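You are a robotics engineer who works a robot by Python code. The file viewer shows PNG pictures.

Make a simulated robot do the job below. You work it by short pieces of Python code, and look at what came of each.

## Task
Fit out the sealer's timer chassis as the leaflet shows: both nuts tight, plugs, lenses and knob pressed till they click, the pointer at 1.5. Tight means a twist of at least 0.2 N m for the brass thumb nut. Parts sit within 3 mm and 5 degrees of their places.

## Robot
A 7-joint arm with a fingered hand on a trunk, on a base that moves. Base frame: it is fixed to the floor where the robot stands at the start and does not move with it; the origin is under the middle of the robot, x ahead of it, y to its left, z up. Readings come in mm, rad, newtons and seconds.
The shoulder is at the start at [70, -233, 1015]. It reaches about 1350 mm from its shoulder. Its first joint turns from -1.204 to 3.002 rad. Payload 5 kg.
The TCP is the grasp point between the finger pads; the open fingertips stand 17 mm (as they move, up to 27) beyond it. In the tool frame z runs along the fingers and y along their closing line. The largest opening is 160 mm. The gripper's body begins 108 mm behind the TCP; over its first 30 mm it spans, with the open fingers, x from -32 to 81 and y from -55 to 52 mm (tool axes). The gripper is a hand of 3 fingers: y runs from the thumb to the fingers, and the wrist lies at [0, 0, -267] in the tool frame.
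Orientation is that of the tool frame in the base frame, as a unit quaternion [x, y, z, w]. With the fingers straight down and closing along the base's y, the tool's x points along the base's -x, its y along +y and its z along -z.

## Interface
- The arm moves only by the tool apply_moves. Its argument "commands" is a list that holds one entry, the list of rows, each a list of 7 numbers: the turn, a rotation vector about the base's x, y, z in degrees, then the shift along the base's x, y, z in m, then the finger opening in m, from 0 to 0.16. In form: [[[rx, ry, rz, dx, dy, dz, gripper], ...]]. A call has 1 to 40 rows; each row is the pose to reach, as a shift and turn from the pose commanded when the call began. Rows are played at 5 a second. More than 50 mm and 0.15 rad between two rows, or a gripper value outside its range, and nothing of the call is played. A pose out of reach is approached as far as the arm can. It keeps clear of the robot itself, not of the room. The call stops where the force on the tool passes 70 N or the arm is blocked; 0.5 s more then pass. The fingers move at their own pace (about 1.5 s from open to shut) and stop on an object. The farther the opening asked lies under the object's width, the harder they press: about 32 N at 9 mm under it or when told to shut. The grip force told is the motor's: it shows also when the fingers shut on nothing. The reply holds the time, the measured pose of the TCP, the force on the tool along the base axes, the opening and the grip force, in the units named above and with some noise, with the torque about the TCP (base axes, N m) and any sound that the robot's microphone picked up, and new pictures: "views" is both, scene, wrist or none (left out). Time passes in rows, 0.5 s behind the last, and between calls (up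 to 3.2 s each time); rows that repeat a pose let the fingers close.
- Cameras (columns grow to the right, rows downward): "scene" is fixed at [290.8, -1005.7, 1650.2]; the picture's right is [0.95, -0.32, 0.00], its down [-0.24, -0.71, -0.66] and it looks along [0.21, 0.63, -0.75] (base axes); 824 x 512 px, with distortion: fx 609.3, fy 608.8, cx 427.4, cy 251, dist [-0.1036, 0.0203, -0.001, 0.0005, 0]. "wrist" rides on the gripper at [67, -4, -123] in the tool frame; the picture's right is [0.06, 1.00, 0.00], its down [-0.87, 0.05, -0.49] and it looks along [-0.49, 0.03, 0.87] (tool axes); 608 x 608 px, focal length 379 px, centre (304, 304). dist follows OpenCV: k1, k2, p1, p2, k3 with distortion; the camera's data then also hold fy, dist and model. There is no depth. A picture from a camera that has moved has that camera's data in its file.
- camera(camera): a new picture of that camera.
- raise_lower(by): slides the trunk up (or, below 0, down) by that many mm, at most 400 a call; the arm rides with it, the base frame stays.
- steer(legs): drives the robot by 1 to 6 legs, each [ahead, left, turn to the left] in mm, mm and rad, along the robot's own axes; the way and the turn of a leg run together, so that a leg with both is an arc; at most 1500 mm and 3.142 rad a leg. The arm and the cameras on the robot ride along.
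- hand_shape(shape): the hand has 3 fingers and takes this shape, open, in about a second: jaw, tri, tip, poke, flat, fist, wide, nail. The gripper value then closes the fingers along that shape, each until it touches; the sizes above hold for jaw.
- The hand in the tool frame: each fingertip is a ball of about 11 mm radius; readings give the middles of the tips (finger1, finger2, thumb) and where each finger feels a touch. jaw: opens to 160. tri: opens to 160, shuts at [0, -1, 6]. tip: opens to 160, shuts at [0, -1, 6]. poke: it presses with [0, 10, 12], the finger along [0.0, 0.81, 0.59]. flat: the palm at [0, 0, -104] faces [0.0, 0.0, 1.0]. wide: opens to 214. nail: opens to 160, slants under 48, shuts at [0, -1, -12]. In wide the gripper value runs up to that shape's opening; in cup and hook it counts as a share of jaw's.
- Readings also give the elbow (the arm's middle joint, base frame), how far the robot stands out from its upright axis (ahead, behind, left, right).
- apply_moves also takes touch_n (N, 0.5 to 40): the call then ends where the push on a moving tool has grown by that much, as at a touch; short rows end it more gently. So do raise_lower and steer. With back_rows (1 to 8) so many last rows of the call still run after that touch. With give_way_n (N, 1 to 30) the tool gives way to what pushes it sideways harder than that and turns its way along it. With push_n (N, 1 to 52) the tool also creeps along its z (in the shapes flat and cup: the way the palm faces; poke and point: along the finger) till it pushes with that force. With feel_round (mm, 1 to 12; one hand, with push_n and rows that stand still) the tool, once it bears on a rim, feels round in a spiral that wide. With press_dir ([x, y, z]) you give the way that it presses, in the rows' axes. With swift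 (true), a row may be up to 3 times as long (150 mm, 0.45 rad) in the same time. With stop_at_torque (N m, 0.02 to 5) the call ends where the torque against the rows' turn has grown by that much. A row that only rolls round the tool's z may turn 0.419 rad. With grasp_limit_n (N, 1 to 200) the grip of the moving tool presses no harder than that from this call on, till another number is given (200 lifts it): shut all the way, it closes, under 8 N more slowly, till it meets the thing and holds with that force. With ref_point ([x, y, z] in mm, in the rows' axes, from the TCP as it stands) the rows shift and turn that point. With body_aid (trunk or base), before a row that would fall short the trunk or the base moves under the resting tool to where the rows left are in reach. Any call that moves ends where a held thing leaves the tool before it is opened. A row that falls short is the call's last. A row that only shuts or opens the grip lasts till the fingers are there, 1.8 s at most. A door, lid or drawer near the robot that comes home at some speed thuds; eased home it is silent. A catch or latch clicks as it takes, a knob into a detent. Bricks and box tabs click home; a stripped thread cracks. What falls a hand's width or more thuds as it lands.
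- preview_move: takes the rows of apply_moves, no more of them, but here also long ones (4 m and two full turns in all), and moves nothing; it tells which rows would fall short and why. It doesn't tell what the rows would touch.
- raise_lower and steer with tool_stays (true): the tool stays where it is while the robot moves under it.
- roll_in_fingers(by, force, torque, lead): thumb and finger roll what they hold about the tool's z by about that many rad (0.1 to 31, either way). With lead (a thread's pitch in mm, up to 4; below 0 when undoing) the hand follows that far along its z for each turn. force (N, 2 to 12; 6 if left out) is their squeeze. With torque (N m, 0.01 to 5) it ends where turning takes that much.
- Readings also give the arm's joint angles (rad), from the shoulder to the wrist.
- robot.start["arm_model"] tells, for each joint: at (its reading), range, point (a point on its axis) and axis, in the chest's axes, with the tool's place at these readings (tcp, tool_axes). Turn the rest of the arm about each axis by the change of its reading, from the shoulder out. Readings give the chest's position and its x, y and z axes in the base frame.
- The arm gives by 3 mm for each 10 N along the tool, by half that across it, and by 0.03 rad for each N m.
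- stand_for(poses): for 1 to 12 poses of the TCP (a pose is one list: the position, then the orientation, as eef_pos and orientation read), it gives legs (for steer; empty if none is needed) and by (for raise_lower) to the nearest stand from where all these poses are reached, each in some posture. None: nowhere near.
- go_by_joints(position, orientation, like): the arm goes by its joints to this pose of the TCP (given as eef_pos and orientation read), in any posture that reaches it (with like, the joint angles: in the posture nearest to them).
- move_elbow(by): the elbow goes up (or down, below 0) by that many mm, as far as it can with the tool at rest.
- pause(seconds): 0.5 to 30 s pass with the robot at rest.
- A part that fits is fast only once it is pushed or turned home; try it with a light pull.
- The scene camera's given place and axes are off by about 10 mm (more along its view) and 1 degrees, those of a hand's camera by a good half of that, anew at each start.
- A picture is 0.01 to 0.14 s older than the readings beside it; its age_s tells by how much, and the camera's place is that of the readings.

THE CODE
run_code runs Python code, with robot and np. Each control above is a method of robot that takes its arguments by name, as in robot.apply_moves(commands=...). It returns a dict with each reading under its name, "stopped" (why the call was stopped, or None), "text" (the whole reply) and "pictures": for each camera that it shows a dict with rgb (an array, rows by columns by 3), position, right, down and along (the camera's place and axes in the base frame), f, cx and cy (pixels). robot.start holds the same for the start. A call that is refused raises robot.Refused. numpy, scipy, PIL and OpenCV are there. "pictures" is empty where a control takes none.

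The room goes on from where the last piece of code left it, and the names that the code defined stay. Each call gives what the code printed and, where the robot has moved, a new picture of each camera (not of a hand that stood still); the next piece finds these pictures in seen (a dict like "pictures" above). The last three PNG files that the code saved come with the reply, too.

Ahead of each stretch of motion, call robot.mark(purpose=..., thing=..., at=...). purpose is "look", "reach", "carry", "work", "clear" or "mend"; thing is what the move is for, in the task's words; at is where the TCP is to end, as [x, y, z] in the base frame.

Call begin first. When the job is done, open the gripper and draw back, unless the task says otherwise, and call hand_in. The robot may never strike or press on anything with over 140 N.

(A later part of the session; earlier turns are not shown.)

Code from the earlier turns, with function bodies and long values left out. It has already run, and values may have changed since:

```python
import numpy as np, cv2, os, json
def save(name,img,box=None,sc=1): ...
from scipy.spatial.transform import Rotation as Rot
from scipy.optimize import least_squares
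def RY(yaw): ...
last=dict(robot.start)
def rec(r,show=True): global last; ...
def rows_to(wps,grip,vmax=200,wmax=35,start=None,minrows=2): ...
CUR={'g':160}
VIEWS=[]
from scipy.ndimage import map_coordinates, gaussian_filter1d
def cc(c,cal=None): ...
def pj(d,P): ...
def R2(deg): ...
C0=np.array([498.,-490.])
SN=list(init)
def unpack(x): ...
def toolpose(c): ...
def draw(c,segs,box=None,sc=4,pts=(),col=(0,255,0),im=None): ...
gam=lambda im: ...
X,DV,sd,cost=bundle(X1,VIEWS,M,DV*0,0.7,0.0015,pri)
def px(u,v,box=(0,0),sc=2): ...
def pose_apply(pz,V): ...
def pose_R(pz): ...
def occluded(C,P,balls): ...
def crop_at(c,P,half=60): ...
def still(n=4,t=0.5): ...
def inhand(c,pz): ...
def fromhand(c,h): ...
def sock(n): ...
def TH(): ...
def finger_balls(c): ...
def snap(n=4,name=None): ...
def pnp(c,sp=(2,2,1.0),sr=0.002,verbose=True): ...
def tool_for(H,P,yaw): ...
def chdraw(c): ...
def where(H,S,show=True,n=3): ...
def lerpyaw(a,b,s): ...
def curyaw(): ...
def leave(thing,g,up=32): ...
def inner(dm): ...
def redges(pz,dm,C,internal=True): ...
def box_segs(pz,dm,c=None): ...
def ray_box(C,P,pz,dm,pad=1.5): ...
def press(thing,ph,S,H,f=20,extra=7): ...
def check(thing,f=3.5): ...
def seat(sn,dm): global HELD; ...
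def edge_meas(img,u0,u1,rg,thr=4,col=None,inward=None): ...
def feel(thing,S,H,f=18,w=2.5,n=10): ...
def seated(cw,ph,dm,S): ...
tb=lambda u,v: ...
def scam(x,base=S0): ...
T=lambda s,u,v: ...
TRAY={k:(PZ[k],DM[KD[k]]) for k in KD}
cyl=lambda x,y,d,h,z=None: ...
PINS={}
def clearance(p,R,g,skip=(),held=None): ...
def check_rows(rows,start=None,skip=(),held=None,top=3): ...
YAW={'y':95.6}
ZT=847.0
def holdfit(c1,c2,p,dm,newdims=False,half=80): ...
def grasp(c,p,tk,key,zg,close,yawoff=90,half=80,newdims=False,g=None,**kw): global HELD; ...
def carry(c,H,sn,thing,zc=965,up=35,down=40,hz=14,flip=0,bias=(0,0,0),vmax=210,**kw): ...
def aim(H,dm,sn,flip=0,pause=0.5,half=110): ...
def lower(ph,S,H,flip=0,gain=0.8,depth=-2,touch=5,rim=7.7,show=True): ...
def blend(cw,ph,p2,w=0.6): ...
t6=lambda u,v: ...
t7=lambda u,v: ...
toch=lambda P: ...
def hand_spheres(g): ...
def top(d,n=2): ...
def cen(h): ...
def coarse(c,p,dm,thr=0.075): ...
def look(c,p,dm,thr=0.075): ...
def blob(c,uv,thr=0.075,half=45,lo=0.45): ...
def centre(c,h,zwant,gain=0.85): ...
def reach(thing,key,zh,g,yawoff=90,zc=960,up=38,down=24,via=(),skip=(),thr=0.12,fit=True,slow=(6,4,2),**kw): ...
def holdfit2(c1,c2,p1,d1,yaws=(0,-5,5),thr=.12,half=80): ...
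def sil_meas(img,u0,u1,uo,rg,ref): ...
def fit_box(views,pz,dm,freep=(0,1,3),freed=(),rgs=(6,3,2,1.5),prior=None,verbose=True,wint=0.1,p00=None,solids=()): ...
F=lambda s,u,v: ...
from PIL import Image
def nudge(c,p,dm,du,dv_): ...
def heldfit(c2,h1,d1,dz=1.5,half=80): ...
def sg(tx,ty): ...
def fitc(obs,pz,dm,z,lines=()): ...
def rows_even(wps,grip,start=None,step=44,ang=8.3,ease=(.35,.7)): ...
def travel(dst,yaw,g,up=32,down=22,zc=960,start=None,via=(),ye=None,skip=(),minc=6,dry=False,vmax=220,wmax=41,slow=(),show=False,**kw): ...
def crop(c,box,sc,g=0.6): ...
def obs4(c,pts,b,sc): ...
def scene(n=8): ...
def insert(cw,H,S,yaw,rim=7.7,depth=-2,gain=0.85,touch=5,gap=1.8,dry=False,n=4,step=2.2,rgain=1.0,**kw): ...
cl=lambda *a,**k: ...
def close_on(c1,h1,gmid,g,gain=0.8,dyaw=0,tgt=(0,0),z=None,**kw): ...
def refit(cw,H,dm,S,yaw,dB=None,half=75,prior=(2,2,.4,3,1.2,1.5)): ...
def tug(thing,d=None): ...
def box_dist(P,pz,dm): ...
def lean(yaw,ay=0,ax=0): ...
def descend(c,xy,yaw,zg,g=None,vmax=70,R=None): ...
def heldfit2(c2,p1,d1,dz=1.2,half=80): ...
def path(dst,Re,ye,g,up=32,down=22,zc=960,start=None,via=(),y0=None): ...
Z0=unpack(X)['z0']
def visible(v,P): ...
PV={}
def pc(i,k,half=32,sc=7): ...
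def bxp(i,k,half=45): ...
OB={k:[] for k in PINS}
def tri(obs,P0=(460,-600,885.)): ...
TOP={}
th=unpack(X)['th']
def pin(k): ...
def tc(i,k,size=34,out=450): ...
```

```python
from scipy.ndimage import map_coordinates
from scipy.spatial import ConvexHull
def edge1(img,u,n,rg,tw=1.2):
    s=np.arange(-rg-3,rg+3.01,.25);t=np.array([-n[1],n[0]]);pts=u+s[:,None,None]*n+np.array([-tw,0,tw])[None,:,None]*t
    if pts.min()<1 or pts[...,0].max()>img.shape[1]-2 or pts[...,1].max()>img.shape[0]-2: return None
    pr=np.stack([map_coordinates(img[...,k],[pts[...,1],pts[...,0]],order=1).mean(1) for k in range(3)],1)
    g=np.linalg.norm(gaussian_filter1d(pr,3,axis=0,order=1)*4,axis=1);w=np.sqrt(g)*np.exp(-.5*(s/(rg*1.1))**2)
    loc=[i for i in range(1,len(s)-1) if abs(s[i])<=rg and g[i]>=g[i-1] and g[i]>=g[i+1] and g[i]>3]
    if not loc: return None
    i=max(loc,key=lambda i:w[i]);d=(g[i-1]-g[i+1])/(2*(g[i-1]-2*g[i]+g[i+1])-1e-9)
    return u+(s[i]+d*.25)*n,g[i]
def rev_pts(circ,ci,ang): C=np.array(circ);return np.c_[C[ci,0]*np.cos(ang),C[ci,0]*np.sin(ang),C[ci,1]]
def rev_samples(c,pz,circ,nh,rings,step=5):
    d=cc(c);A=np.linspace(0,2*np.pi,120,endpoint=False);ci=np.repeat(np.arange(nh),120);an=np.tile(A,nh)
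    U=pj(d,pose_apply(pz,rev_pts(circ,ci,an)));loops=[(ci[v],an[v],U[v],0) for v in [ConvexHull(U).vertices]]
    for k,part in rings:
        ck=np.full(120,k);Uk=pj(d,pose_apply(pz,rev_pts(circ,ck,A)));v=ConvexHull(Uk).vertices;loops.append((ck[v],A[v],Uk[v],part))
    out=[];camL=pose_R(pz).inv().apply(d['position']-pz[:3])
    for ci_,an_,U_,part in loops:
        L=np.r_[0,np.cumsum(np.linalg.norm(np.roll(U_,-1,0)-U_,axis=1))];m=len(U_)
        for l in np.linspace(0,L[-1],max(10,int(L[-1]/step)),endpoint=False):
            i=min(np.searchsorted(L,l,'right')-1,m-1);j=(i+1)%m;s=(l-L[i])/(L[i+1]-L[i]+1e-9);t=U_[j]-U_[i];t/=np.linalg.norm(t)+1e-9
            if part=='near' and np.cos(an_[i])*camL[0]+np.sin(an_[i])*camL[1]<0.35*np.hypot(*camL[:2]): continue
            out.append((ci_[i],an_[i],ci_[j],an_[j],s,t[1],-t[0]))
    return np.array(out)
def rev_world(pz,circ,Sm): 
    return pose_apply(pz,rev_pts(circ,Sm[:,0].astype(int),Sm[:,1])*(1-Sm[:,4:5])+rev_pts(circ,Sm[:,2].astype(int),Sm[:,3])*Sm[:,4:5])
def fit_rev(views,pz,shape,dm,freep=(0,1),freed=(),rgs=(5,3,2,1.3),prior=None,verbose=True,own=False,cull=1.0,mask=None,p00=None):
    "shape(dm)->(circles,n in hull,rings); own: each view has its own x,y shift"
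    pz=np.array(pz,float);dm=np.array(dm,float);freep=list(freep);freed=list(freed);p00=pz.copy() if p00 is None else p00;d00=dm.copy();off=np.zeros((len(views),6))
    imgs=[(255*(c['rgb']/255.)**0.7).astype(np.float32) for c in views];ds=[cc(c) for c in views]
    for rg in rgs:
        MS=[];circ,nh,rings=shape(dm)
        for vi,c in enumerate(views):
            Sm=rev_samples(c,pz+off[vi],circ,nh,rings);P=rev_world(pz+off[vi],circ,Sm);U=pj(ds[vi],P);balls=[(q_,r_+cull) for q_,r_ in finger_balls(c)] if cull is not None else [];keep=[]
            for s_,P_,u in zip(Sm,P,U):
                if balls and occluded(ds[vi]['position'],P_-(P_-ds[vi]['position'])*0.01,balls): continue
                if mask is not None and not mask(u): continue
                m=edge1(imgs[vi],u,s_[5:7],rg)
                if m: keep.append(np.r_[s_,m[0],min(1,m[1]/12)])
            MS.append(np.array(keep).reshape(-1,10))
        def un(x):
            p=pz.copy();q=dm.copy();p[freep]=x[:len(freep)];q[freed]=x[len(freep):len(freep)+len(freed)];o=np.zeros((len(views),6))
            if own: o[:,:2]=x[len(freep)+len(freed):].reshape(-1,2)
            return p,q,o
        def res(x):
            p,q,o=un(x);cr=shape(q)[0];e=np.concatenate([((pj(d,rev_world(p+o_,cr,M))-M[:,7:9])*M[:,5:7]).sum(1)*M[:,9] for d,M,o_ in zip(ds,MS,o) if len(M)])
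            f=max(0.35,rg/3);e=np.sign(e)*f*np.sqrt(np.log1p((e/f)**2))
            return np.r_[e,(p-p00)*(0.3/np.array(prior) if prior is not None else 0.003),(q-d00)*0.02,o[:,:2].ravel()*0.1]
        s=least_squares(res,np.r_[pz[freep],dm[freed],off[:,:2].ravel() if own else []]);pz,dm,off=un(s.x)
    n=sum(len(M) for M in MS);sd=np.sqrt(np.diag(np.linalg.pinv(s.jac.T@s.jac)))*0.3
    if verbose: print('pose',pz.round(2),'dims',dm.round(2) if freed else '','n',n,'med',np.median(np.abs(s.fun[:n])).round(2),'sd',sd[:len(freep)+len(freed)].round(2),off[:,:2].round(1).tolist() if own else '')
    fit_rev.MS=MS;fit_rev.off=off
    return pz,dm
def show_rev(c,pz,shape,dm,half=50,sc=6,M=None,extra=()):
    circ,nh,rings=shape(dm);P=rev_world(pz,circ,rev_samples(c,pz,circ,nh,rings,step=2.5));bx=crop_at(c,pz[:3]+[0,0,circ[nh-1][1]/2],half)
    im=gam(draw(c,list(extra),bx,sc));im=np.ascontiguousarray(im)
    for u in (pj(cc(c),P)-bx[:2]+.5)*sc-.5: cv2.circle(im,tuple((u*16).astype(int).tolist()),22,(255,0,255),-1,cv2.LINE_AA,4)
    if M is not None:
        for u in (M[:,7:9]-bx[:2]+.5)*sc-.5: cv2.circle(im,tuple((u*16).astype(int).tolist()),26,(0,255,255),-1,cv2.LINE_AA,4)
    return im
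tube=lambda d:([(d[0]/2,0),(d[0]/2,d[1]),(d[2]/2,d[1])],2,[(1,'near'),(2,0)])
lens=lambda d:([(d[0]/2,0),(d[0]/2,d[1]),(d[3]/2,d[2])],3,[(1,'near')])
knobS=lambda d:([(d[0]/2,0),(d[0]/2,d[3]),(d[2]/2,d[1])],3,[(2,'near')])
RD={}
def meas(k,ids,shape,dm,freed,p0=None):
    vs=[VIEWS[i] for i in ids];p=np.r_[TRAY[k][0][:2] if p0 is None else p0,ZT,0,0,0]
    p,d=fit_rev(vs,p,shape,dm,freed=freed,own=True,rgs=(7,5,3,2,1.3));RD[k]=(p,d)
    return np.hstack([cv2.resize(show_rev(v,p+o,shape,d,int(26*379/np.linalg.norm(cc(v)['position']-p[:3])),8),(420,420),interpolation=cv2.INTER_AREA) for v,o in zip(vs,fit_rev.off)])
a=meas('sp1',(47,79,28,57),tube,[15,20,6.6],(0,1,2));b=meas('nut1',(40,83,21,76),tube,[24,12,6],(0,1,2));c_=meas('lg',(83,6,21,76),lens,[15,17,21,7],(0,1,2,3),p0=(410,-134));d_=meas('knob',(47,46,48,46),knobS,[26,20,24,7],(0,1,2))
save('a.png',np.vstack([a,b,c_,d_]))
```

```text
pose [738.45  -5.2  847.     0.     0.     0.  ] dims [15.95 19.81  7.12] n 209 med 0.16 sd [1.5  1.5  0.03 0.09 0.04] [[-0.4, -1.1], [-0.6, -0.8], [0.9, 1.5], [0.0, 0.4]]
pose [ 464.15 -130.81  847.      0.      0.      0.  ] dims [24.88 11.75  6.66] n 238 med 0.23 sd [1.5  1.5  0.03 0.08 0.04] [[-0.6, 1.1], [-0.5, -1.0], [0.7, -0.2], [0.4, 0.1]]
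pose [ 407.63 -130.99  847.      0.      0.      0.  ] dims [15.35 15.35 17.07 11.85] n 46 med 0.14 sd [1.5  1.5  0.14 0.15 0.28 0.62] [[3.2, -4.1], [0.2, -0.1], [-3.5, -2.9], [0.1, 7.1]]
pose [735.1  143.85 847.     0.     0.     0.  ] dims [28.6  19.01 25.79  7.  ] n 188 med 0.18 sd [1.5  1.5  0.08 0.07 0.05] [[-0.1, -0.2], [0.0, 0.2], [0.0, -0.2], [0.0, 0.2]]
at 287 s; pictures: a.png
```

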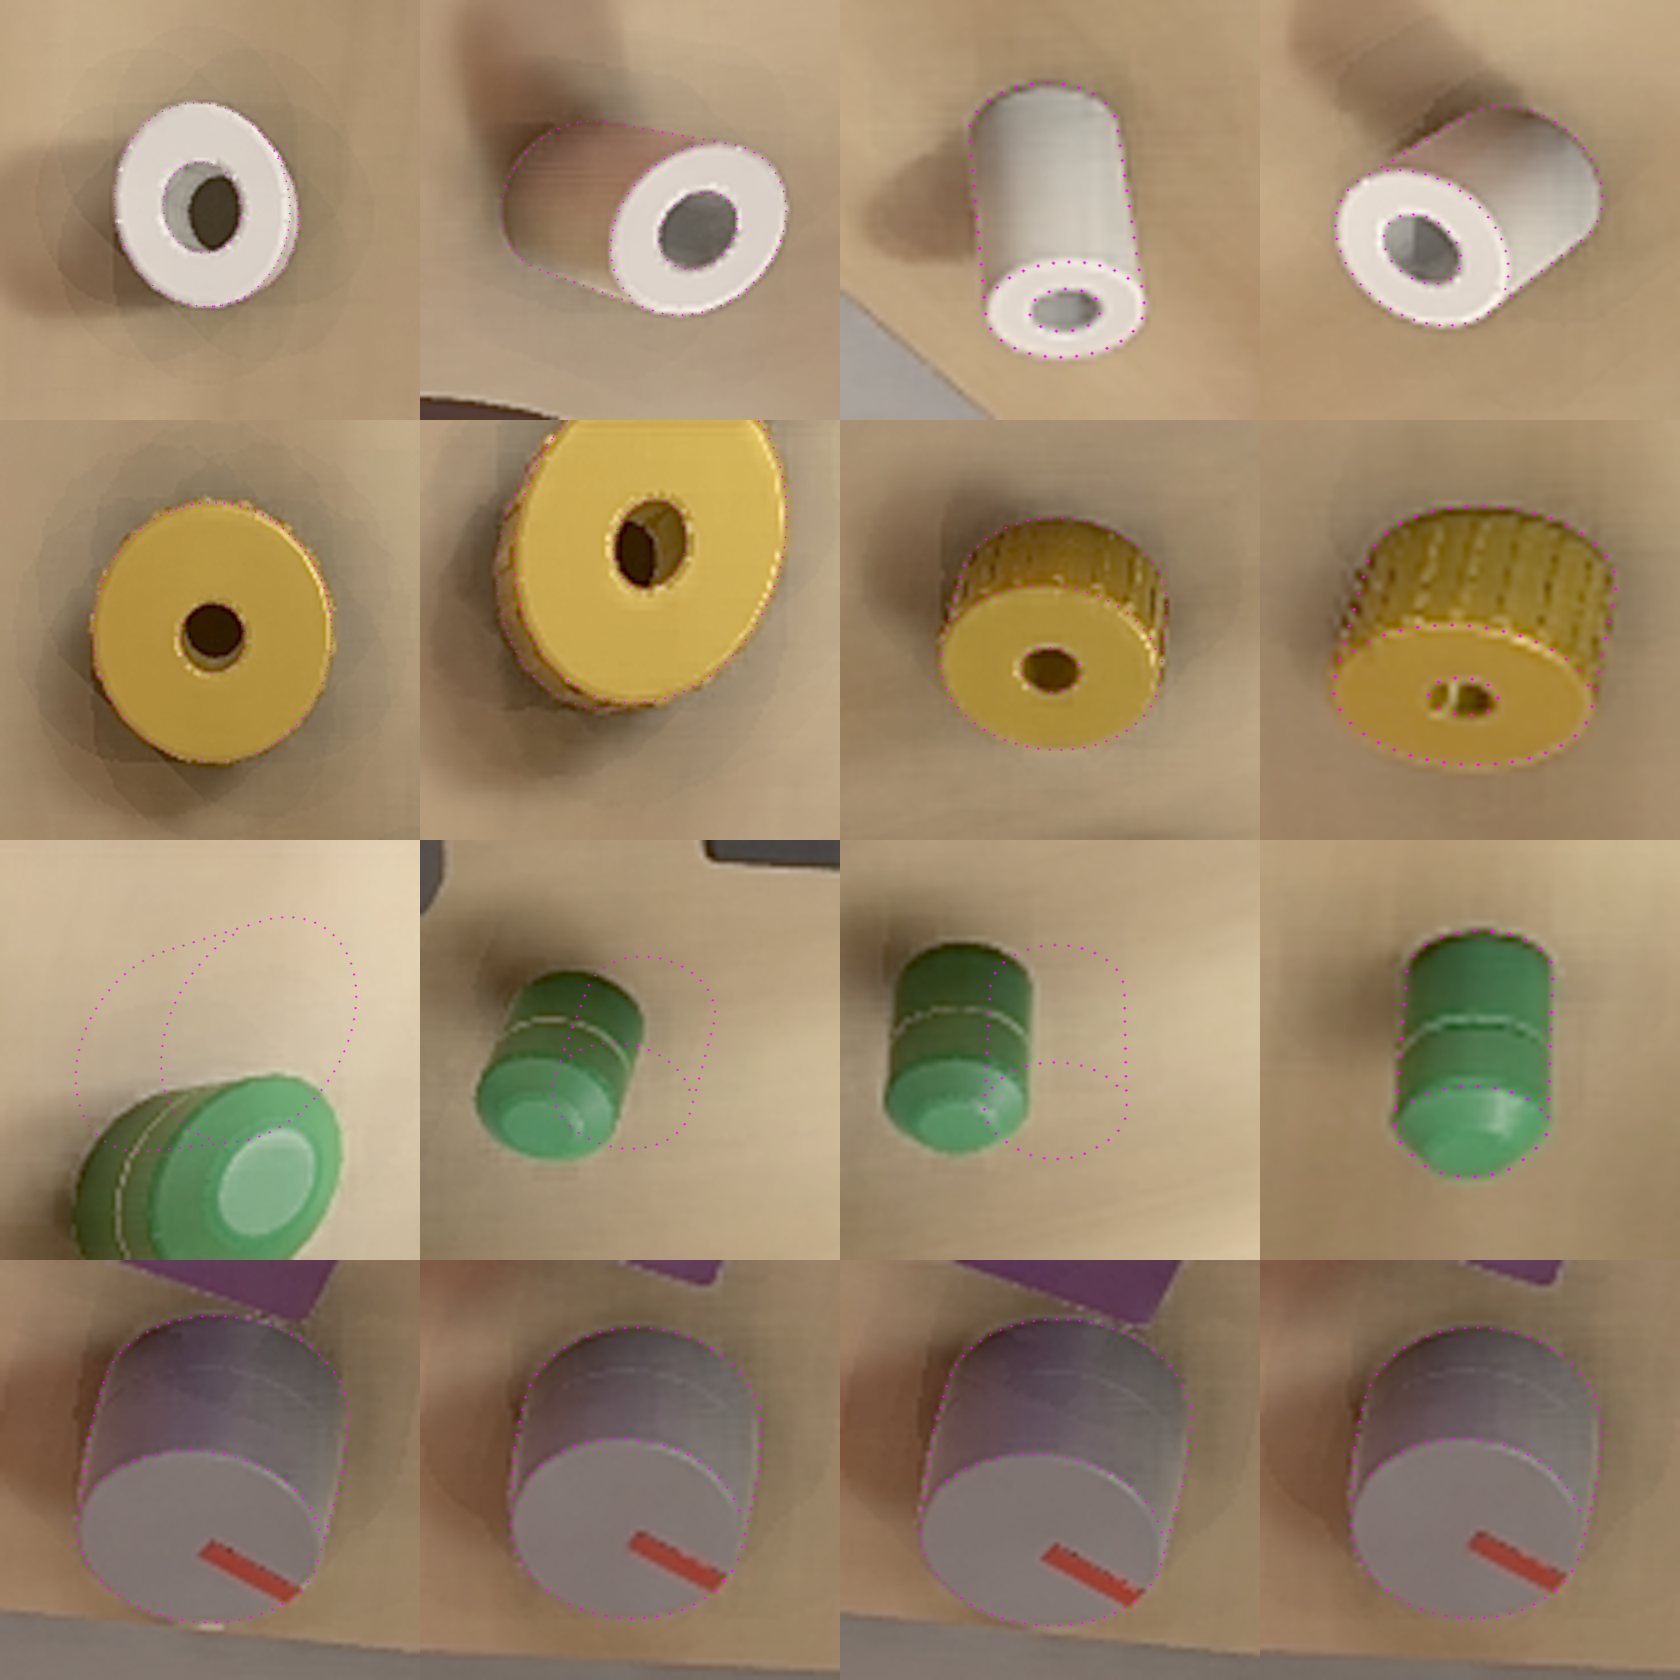

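```python
c_=meas('lg',(83,6,21,76),lens,[15.5,15.5,18.5,8],(0,1,2,3),p0=(408,-123.5));save('c.png',c_)
TRAY['lg']=cyl(*RD['lg'][0][:2],15.5,19);TRAY['knob']=cyl(735.1,143.85,28.6,19);TRAY['nut1']=cyl(464.15,-130.8,25,12);TRAY['sp1']=cyl(738.45,-5.2,16,20);TRAY['sp2']=cyl(687.6,106.2,16,20)
DS=np.array([16,19.9,7.1])
def hover(thing,key,yaw,g,zh,off=(0,0),zg=23,R=None,**kw):
    R=RY(yaw) if R is None else R;p=TRAY[key][0];xy=p[:2]-R.apply([off[0],off[1],0])[:2]
    robot.mark(purpose='reach',thing=thing,at=[float(xy[0]),float(xy[1]),float(ZT+zg)])
    r=travel((xy[0],xy[1],ZT+zh),R,g,ye=yaw,slow=(6,4,3,2),**kw)
    if r['stopped'] or 'heard' in r: print(r['text'])
    c=still(6);print(toolpose(c)[0],last['joint angles']);return c
c=hover('spacer','sp1',94,26,52,off=(0,3.7),up=30,down=22,zc=950,minc=5,vmax=200,via=[(520,-300)])
p,_=fit_rev([c],np.r_[TRAY['sp1'][0][:2],ZT,0,0,0],tube,DS,rgs=(8,5,3,2,1.3));save('a.png',show_rev(c,p,tube,DS,70,6,fit_rev.MS[0]))
```

```text
pose [ 407.59 -123.71  847.      0.      0.      0.  ] dims [15.38 15.41 18.24  7.84] n 127 med 0.21 sd [1.5  1.5  0.04 0.08 0.62 1.85] [[-0.7, -1.1], [-0.2, 1.6], [0.7, -0.3], [0.2, -0.1]]
22 rows [('c_F4', 10.2), ('c_PC', 13.1), ('t_sp1', 20.2)] every row is in reach
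[741.807  -3.58  900.114] [1.466, 0.209, -1.941, 1.401, -1.176, -0.037, -0.492]
pose [738.8   -5.88 847.     0.     0.     0.  ] dims  n 45 med 0.18 sd [0.04 0.05]
at 293 s; pictures: scene, wrist, c.png, a.png
```

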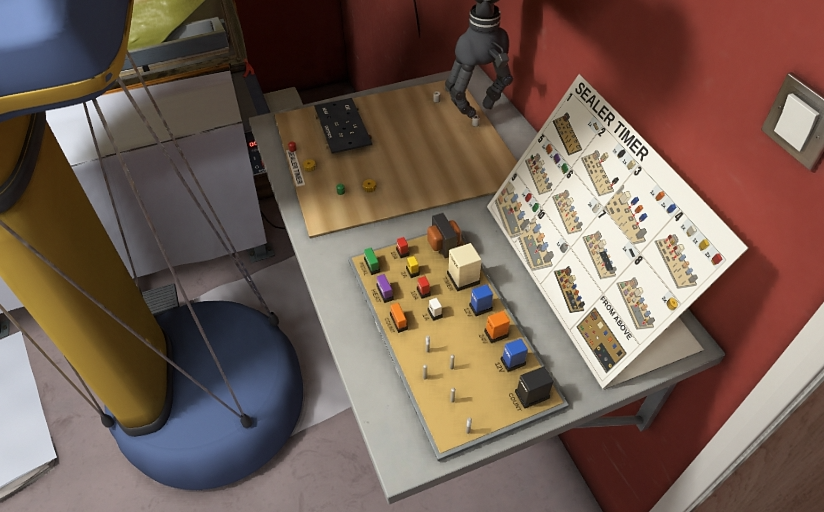

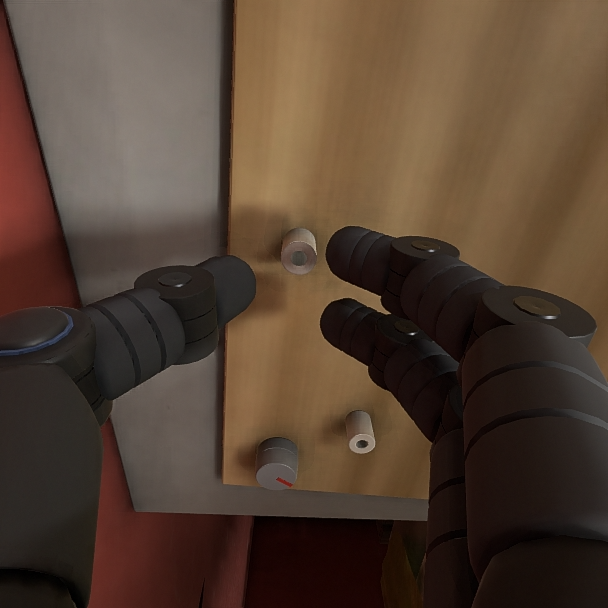

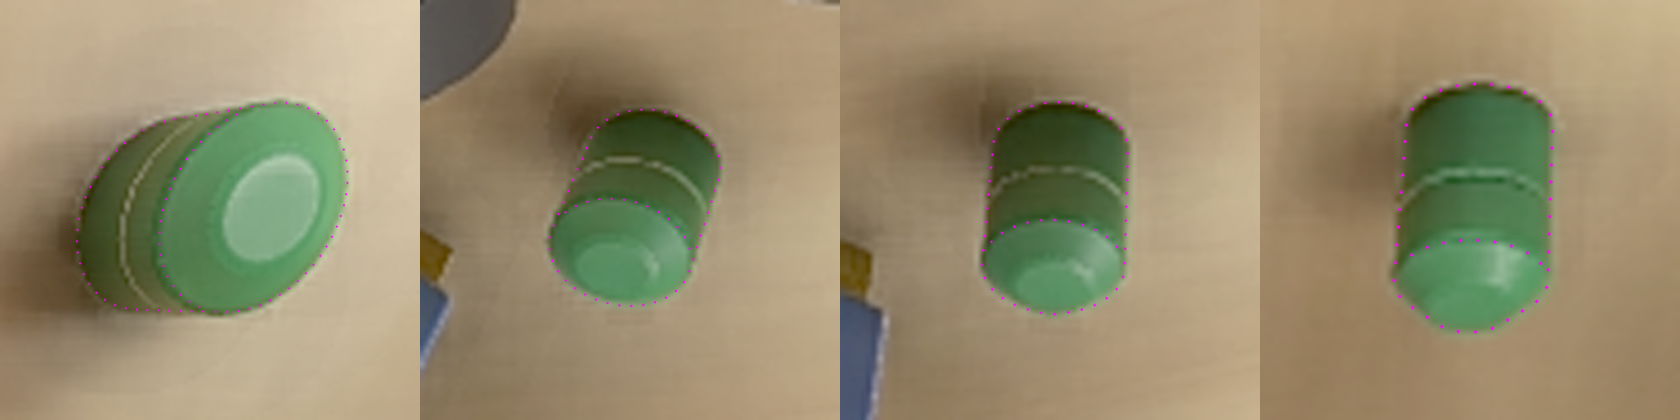

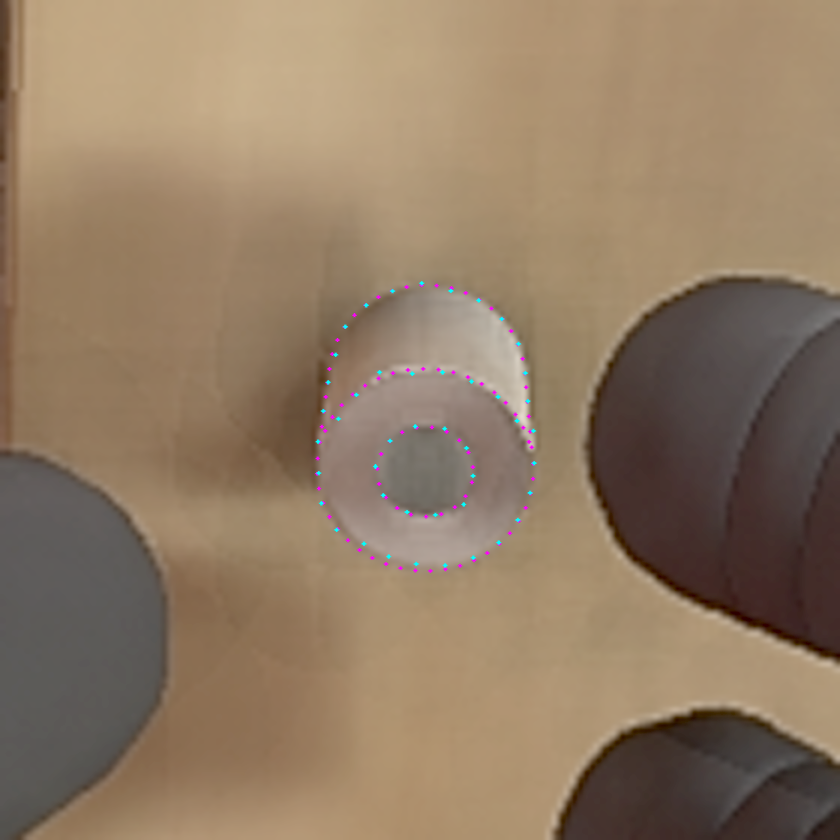

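```python
cS=c
def sink(c,p,yaw,zg,off=(0,0),g=None,R=None,touch=None):
    Rg=RY(yaw) if R is None else R;xy=p[:2]-Rg.apply([off[0],off[1],0])[:2];st=toolpose(c);YAW['y']=yaw;mid=max((st[0][2]+zg)/2,st[0][2]-12)
    rows=rows_to([((xy[0],xy[1],mid),Rg),((xy[0],xy[1],zg+5),Rg)],CUR['g'] if g is None else g,70,start=st)
    for d in(3,2,0): rw=list(rows[-1]);rw[5]-=d/1000;rows.append(rw)
    r=robot.apply_moves(commands=[rows],**({'touch_n':touch} if touch else {}));CUR['g']=rw[6]*1000;rec(r,False)
    print('sink:',r['contact_force'],r.get('touch'),r['stopped'],r['fingertips']);return snap(6)
c1=sink(c,p,94,ZT+23.3,off=(0,3.7))
p1,_=fit_rev([c1],p,tube,DS,rgs=(6,3,2,1.3));h1=inhand(c1,p1);print(h1[0]);save('a.png',show_rev(c1,p1,tube,DS,90,5,fit_rev.MS[0]))
```

```text
sink: [0.7, -1.1, 0.5] None None [[15.1, 22.8, 6.7], [-15.5, 22.5, 6.9], [-0.5, -24.1, 4.0]]
pose [737.91  -6.06 847.     0.     0.     0.  ] dims  n 52 med 0.18 sd [0.03 0.03] 
[ 0.348  2.873 23.406]
at 294 s; pictures: scene, wrist, a.png
```

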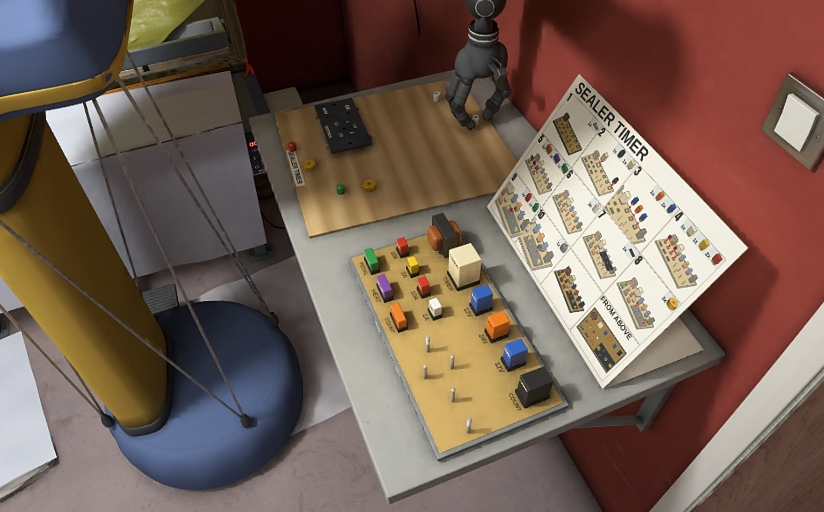

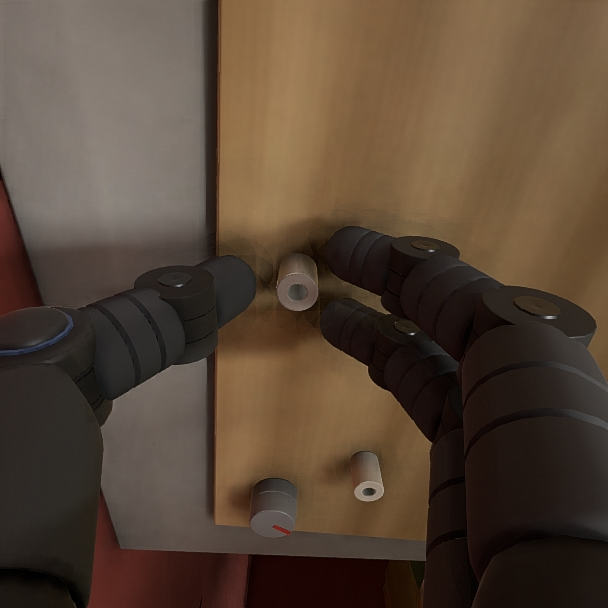

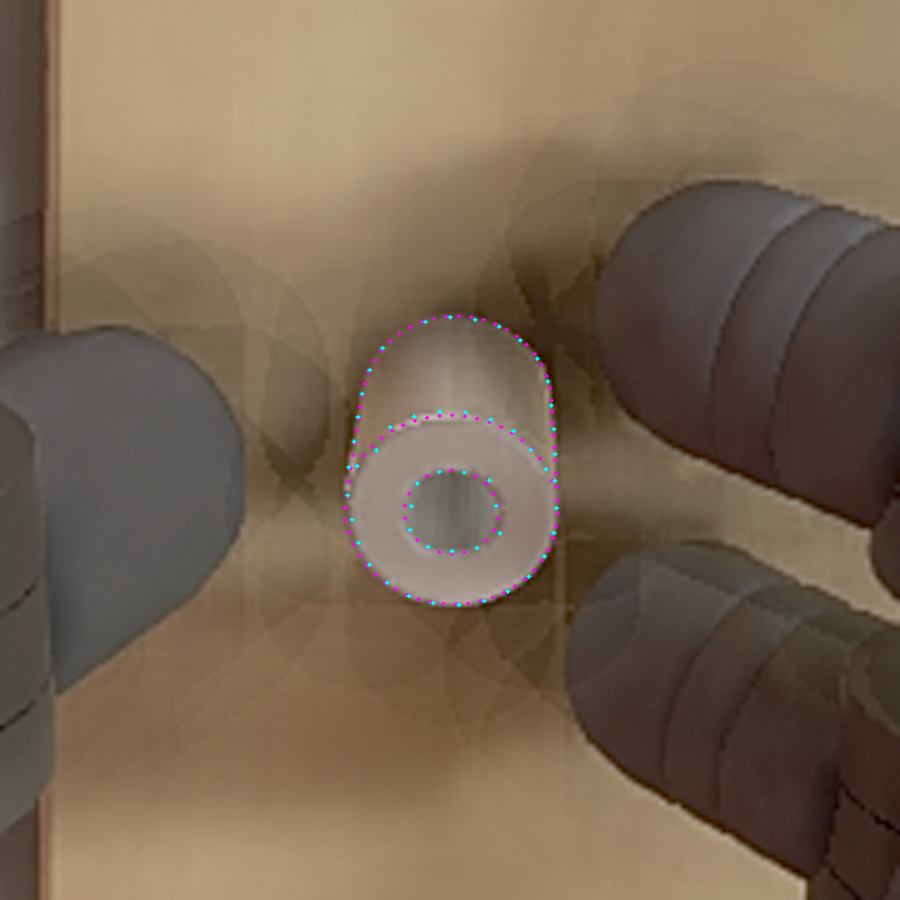

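```python
c2=close_on(c1,h1,15,0,tgt=(0.2,3.5),z=22.2,grasp_limit_n=6)
p2,_=fit_rev([c2],p1+[0,0,0.3,0,0,0],tube,DS,freep=(0,1,2,4,5),rgs=(6,3,2,1.3),prior=[3,3,.5,1,3,3],cull=-1);H=inhand(c2,p2);print(H[0],H[1].as_euler('xyz',degrees=True))
save('a.png',show_rev(c2,p2,tube,DS,60,8,fit_rev.MS[0]))
```

```text
close: 2.3 4.0 [0.1, 0.0, -0.2] [[15.3, 14.1, 6.2], [-15.2, 8.6, 5.7], [0.4, -11.6, 4.0]] [[7.2, 8.8, 5.9], [-6.7, 8.2, 7.0], [-0.7, -2.4, 5.9]] None
pose [735.96  -5.33 847.06   0.     2.51   9.77] dims  n 18 med 0.12 sd [0.17 0.27 0.48 0.54 0.54] 
[ 0.055  4.588 21.687] [-177.503   -9.77   -86.148]
at 296 s; pictures: scene, wrist, a.png
```

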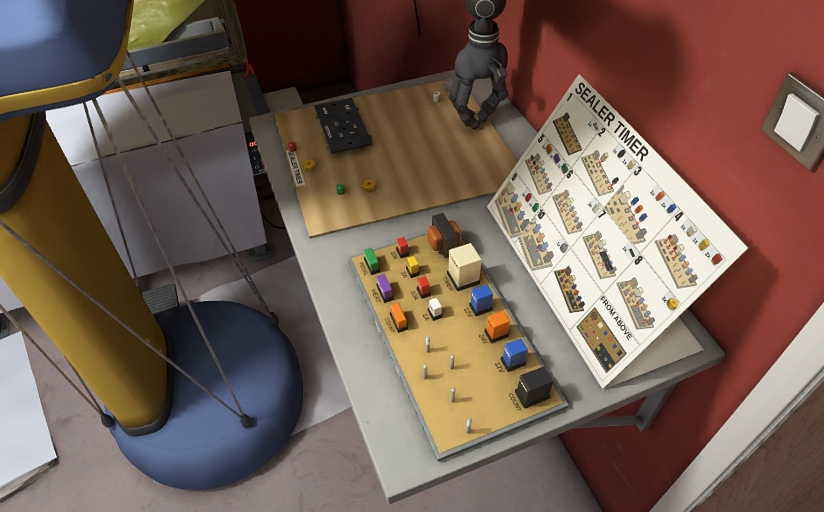

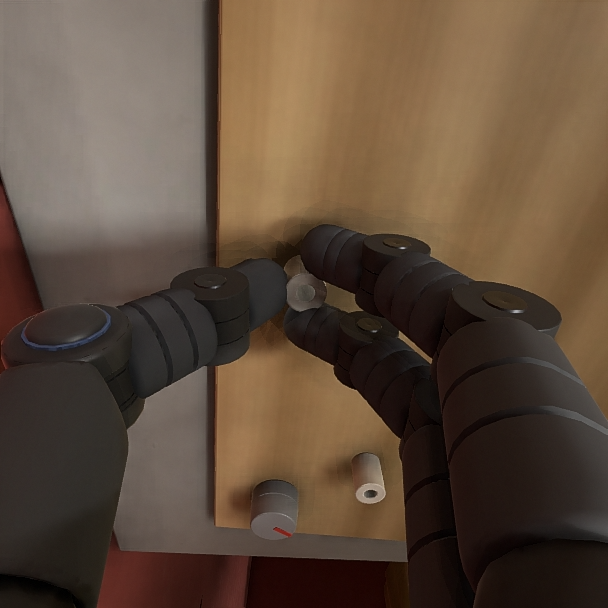

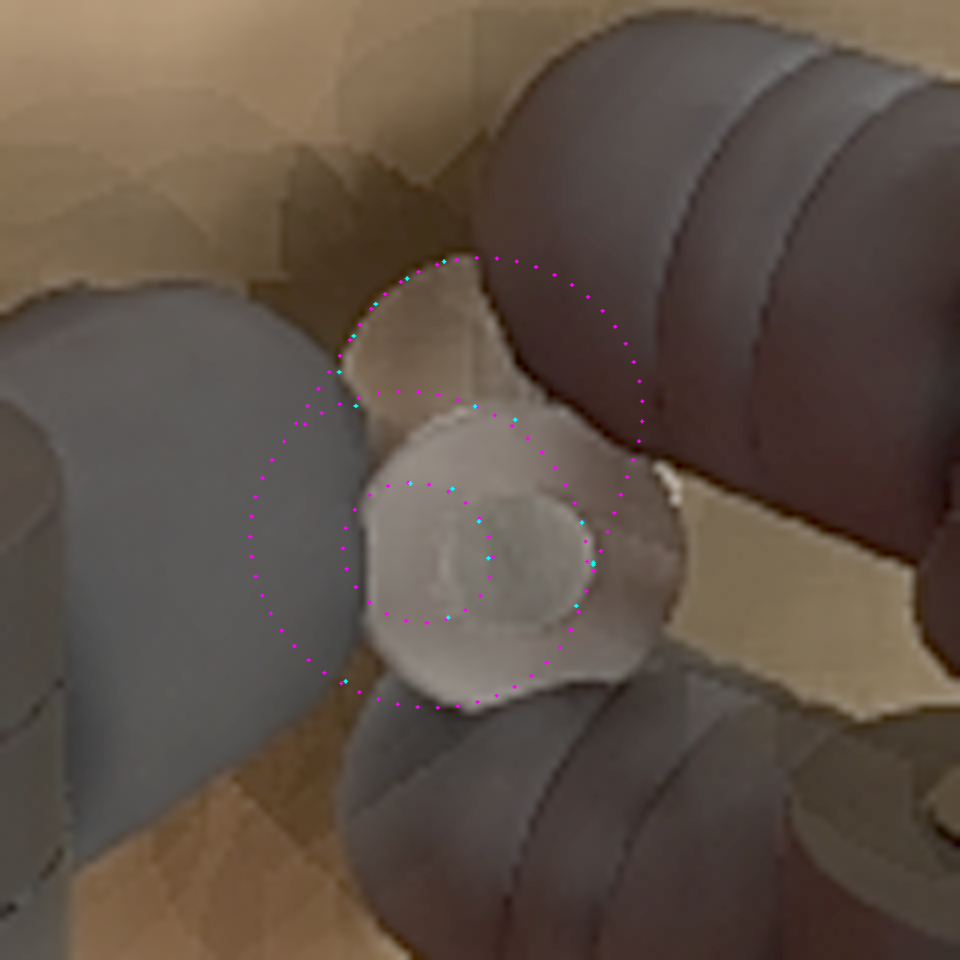

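```python
c2=snap(10)
def held_rev(c,H,shape,dm,prior=(2,2,.4,1,3,3),half=45,sc=10,cull=-1.2,rgs=(2.5,2,1.3),name='a.png'):
    p=fromhand(c,H);p,_=fit_rev([c],p,shape,dm,freep=(0,1,2,4,5),rgs=rgs,prior=list(prior),cull=cull);h=inhand(c,p)
    top=h[0]+h[1].apply([0,0,dm[1]]);print('in hand foot',h[0].round(2),'top',top.round(2),'tilt',p[4:].round(1))
    save(name,show_rev(c,p,shape,dm,half,sc,fit_rev.MS[0]));return h,p
Hg=(np.array([0.3,5.0,21.6]),Rot.from_euler('y',0)*h1[1]);Hg=(Hg[0],Rot.from_euler('x',3,degrees=True)*h1[1])
print(Hg[0]+Hg[1].apply([0,0,20]))
H,p2=held_rev(c2,Hg,tube,DS)
```

```text
[0.334 6.012 1.626]
pose [735.88  -5.79 847.06   0.04   2.28  -3.44] dims  n 25 med 0.16 sd [0.11 0.22 0.34 0.47 0.38] 
in hand foot [ 0.51  4.7  21.68] top [1.22 5.95 1.84] tilt [ 2.3 -3.4]
at 296 s; pictures: a.png
```

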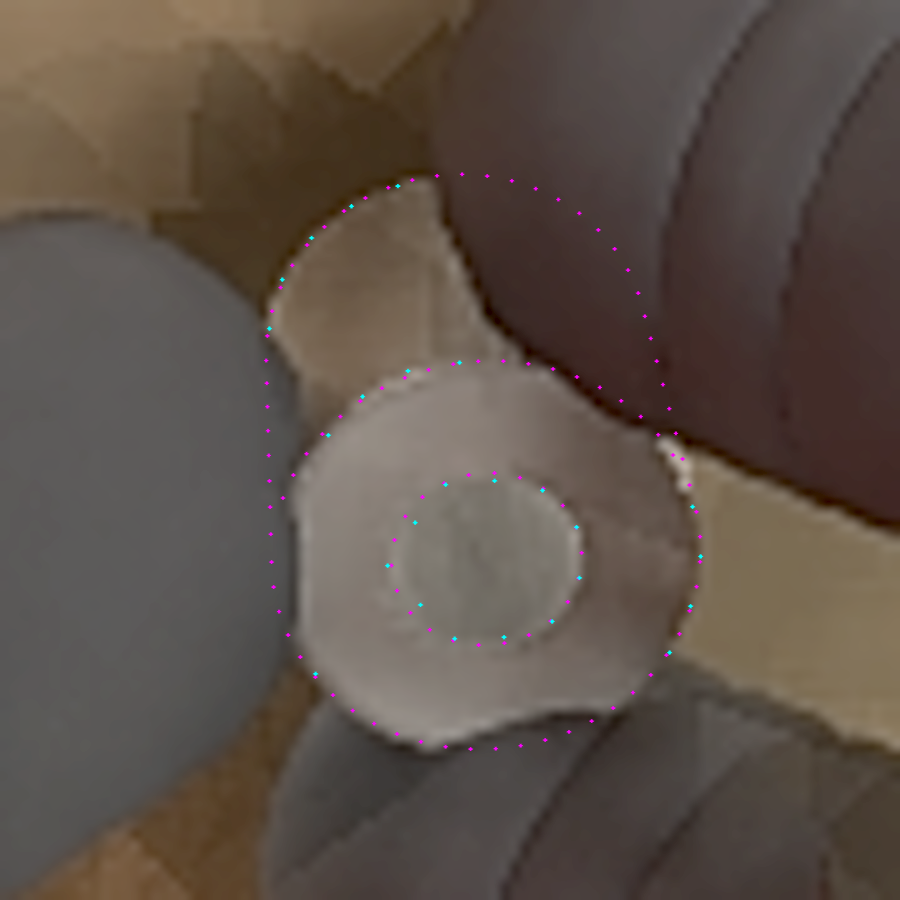

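```python
HELD=(H,np.array([16,16,0,20.]));TRAY.pop('sp1');S=pin('s1')
r=carry(c2,H,S,'spacer',zc=958,up=30,down=24,hz=47,flip=-TH(),slow=(6,4,3,2),minc=5,vmax=200,via=[(540,-280)])
c=still(8);cw,dv=pnp(c);H2,ph=held_rev(cw,H,tube,DS);print('by grip',fromhand(cw,H)[:3]-S,'by picture',ph[:3]-S,last['fingertips'],last['grip_force'])
def pinsegs(c,keys=None):
    out=[]
    for k,(p,dm) in PINS.items():
        if keys and k not in keys: continue
        P=rev_world(p,[(3,0),(3,dm[3]-1),(2.1,dm[3])],rev_samples(c,p,[(3,0),(3,dm[3]-1),(2.1,dm[3])],3,[],step=2));out+=list(zip(P,np.roll(P,-1,0)))
    return out
save('b.png',gam(draw(cw,chdraw(cw)+pinsegs(cw),(130,0,460,400),3)))
```

```text
23 rows [('p_s1', 7.0), ('p_lr', 31.2), ('c_TIMER', 31.6)] every row is in reach
pnp n 13 dv [-0.004  0.004  0.058 -0.859 -0.182 -0.641] sd [0.182 0.179 0.163] med px 0.04
pose [ 450.53 -527.72  899.13    0.23   -2.72   -0.07] dims  n 23 med 0.12 sd [0.11 0.24 0.34 0.54 0.35] 
in hand foot [ 0.96  4.48 22.02] top [0.82 5.69 2.15] tilt [-2.7 -0.1]
by grip [ 0.44  -1.232 46.738] by picture [ 0.671 -1.674 46.411] [[15.1, 12.9, 5.8], [-15.2, 8.6, 5.7], [0.0, -12.1, 5.4]] 4.2
at 302 s; pictures: scene, wrist, a.png, b.png
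```

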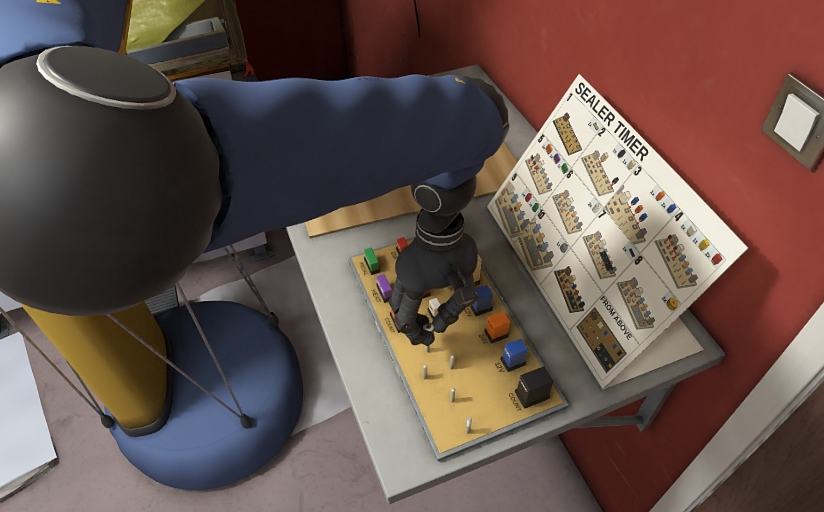

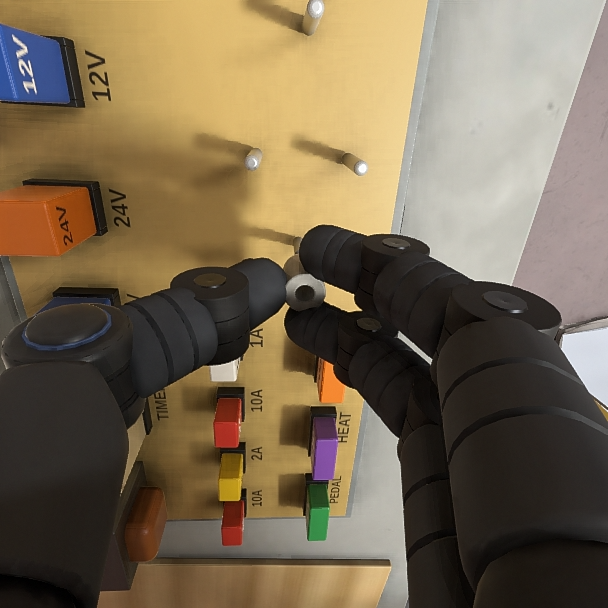

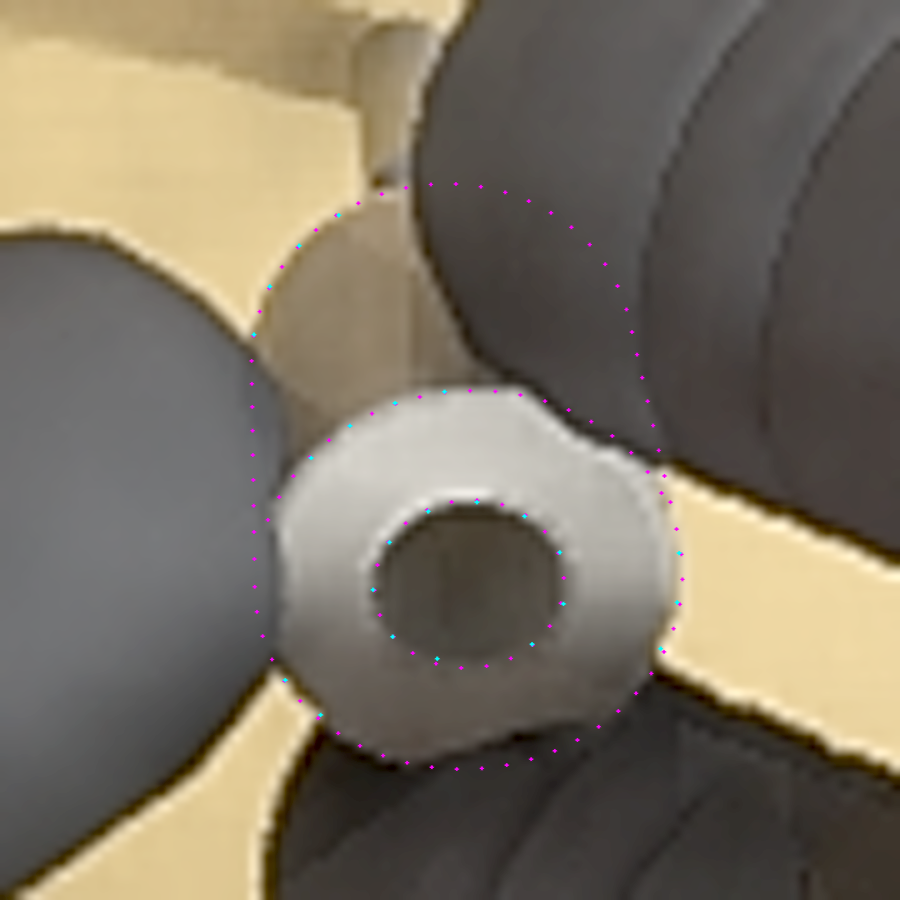

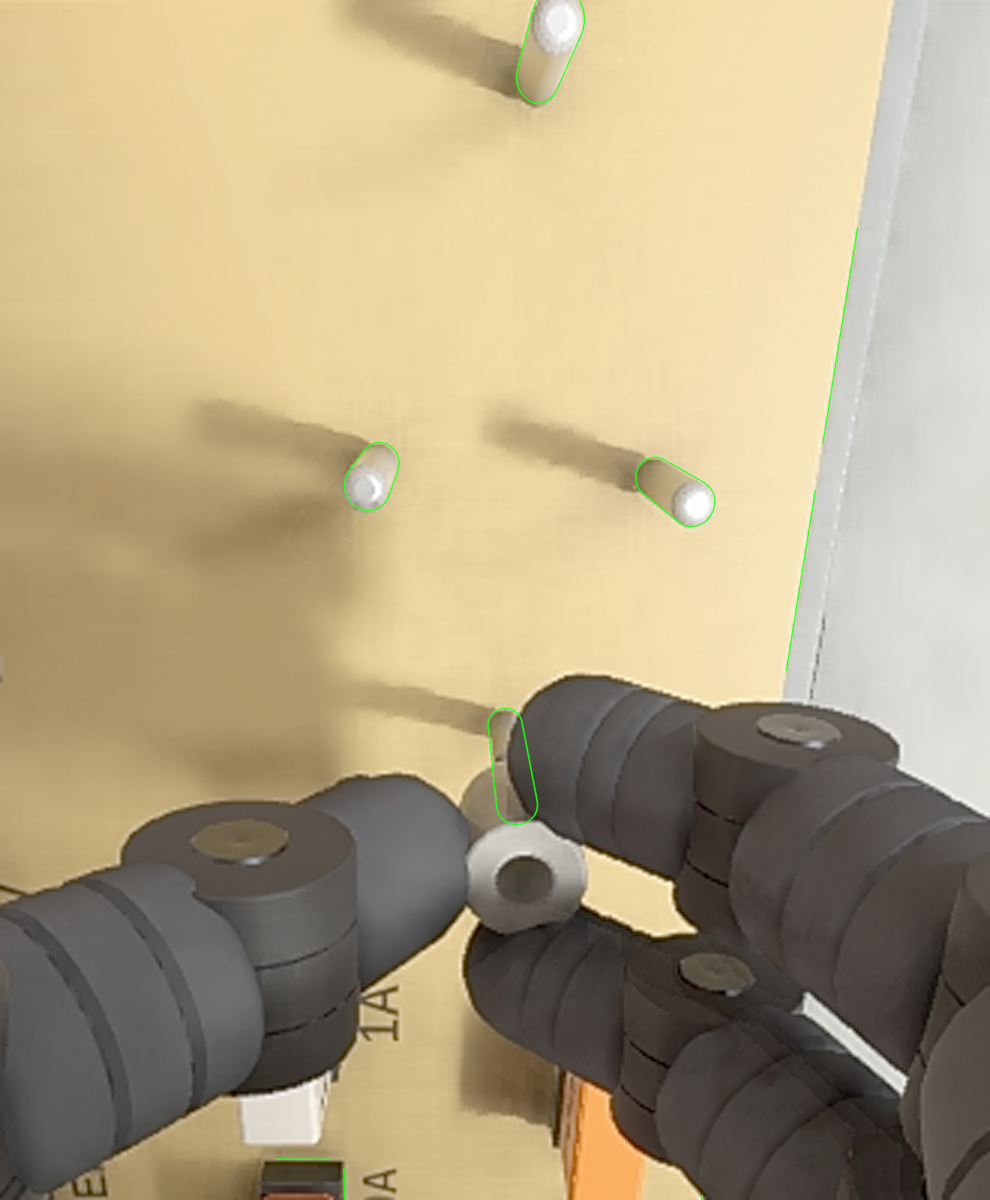

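```python
def thread(cw,H,S,zs,yaw=None,gain=0.9,touch=2.0,rgain=1.0,n=3,**kw):
    "align the held round part over S at foot height zs[0], then go down through the heights zs"
    p0,R0_=toolpose(cw);ph=fromhand(cw,H);p1,R1=tool_for(H,S+[0,0,zs[0]],ph[3] if yaw is None else yaw)
    rv=(R1*R0_.inv()).as_rotvec(degrees=True)*rgain;R1=Rot.from_rotvec(rv,degrees=True)*R0_;p1=S+[0,0,zs[0]]-R1.apply(H[0])
    d=p1-p0;d[:2]*=gain;g=CUR['g']/1000;rows=[]
    for s,t in zip(np.minimum(1,np.arange(1,n+1)/max(n-1,1)),np.linspace(0,1,n+1)[1:]**1.2): rows.append([*(rv*s),d[0]*s/1000,d[1]*s/1000,d[2]*t/1000,g])
    for z in zs[1:]: rows.append(rows[n-1][:5]+[(d[2]+z-zs[0])/1000,g])
    print('turn',rv.round(1),'shift',d.round(1),len(rows))
    r=robot.apply_moves(commands=[[[float(a) for a in rw] for rw in rows]],touch_n=touch,**kw);rec(r,False);YAW['y']+=rv[2]
    print('thread:',r['contact_force'],r['torque'],r.get('heard'),r['stopped'] and r['stopped'][:18],r['grip_width'],r['grip_force'])
    return where(H,S,n=6)
Hm=inhand(cw,(ph+fromhand(cw,H))/2)
print(cl(*tool_for(Hm,S,0),22))
cw,ph=thread(cw,Hm,S,[42,40,38,36,32,27.5,23,18.5,14,9.5,5.5,3,1,-1,-2.5])
H2,p3=held_rev(cw,Hm,tube,DS);print(p3[:3]-S)
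```

```text
[('p_s1', 7.6), ('p_lr', 13.9), ('c_PC', 22.0)]
turn [1.5 0.  0. ] shift [-0.5  0.8 -4.5] 17
thread: [0.2, -0.1, -0.2] [0.02, 0.0, 0.04] None stopped in row 17: 1.9 5.1
pnp n 10 dv [-0.07  -0.012  0.136 -1.3   -0.117 -0.413] sd [0.113 0.78  0.14 ] med px 0.04
   off [ 0.92   0.66  -0.474] yaw -3.84 tilt [-0.1    0.074] | cam [ 457.952 -523.768  874.163] rd [ 457.7 -524.5  873.8]
pose [ 450.62 -525.44  852.03    0.27   -1.44    0.28] dims  n 23 med 0.17 sd [0.11 0.25 0.34 0.6  0.38] 
in hand foot [ 0.77  4.74 22.08] top [0.6  5.86 2.21] tilt [-1.4  0.3]
[ 0.761  0.611 -0.688]
at 306 s; pictures: scene, wrist, a.png
```

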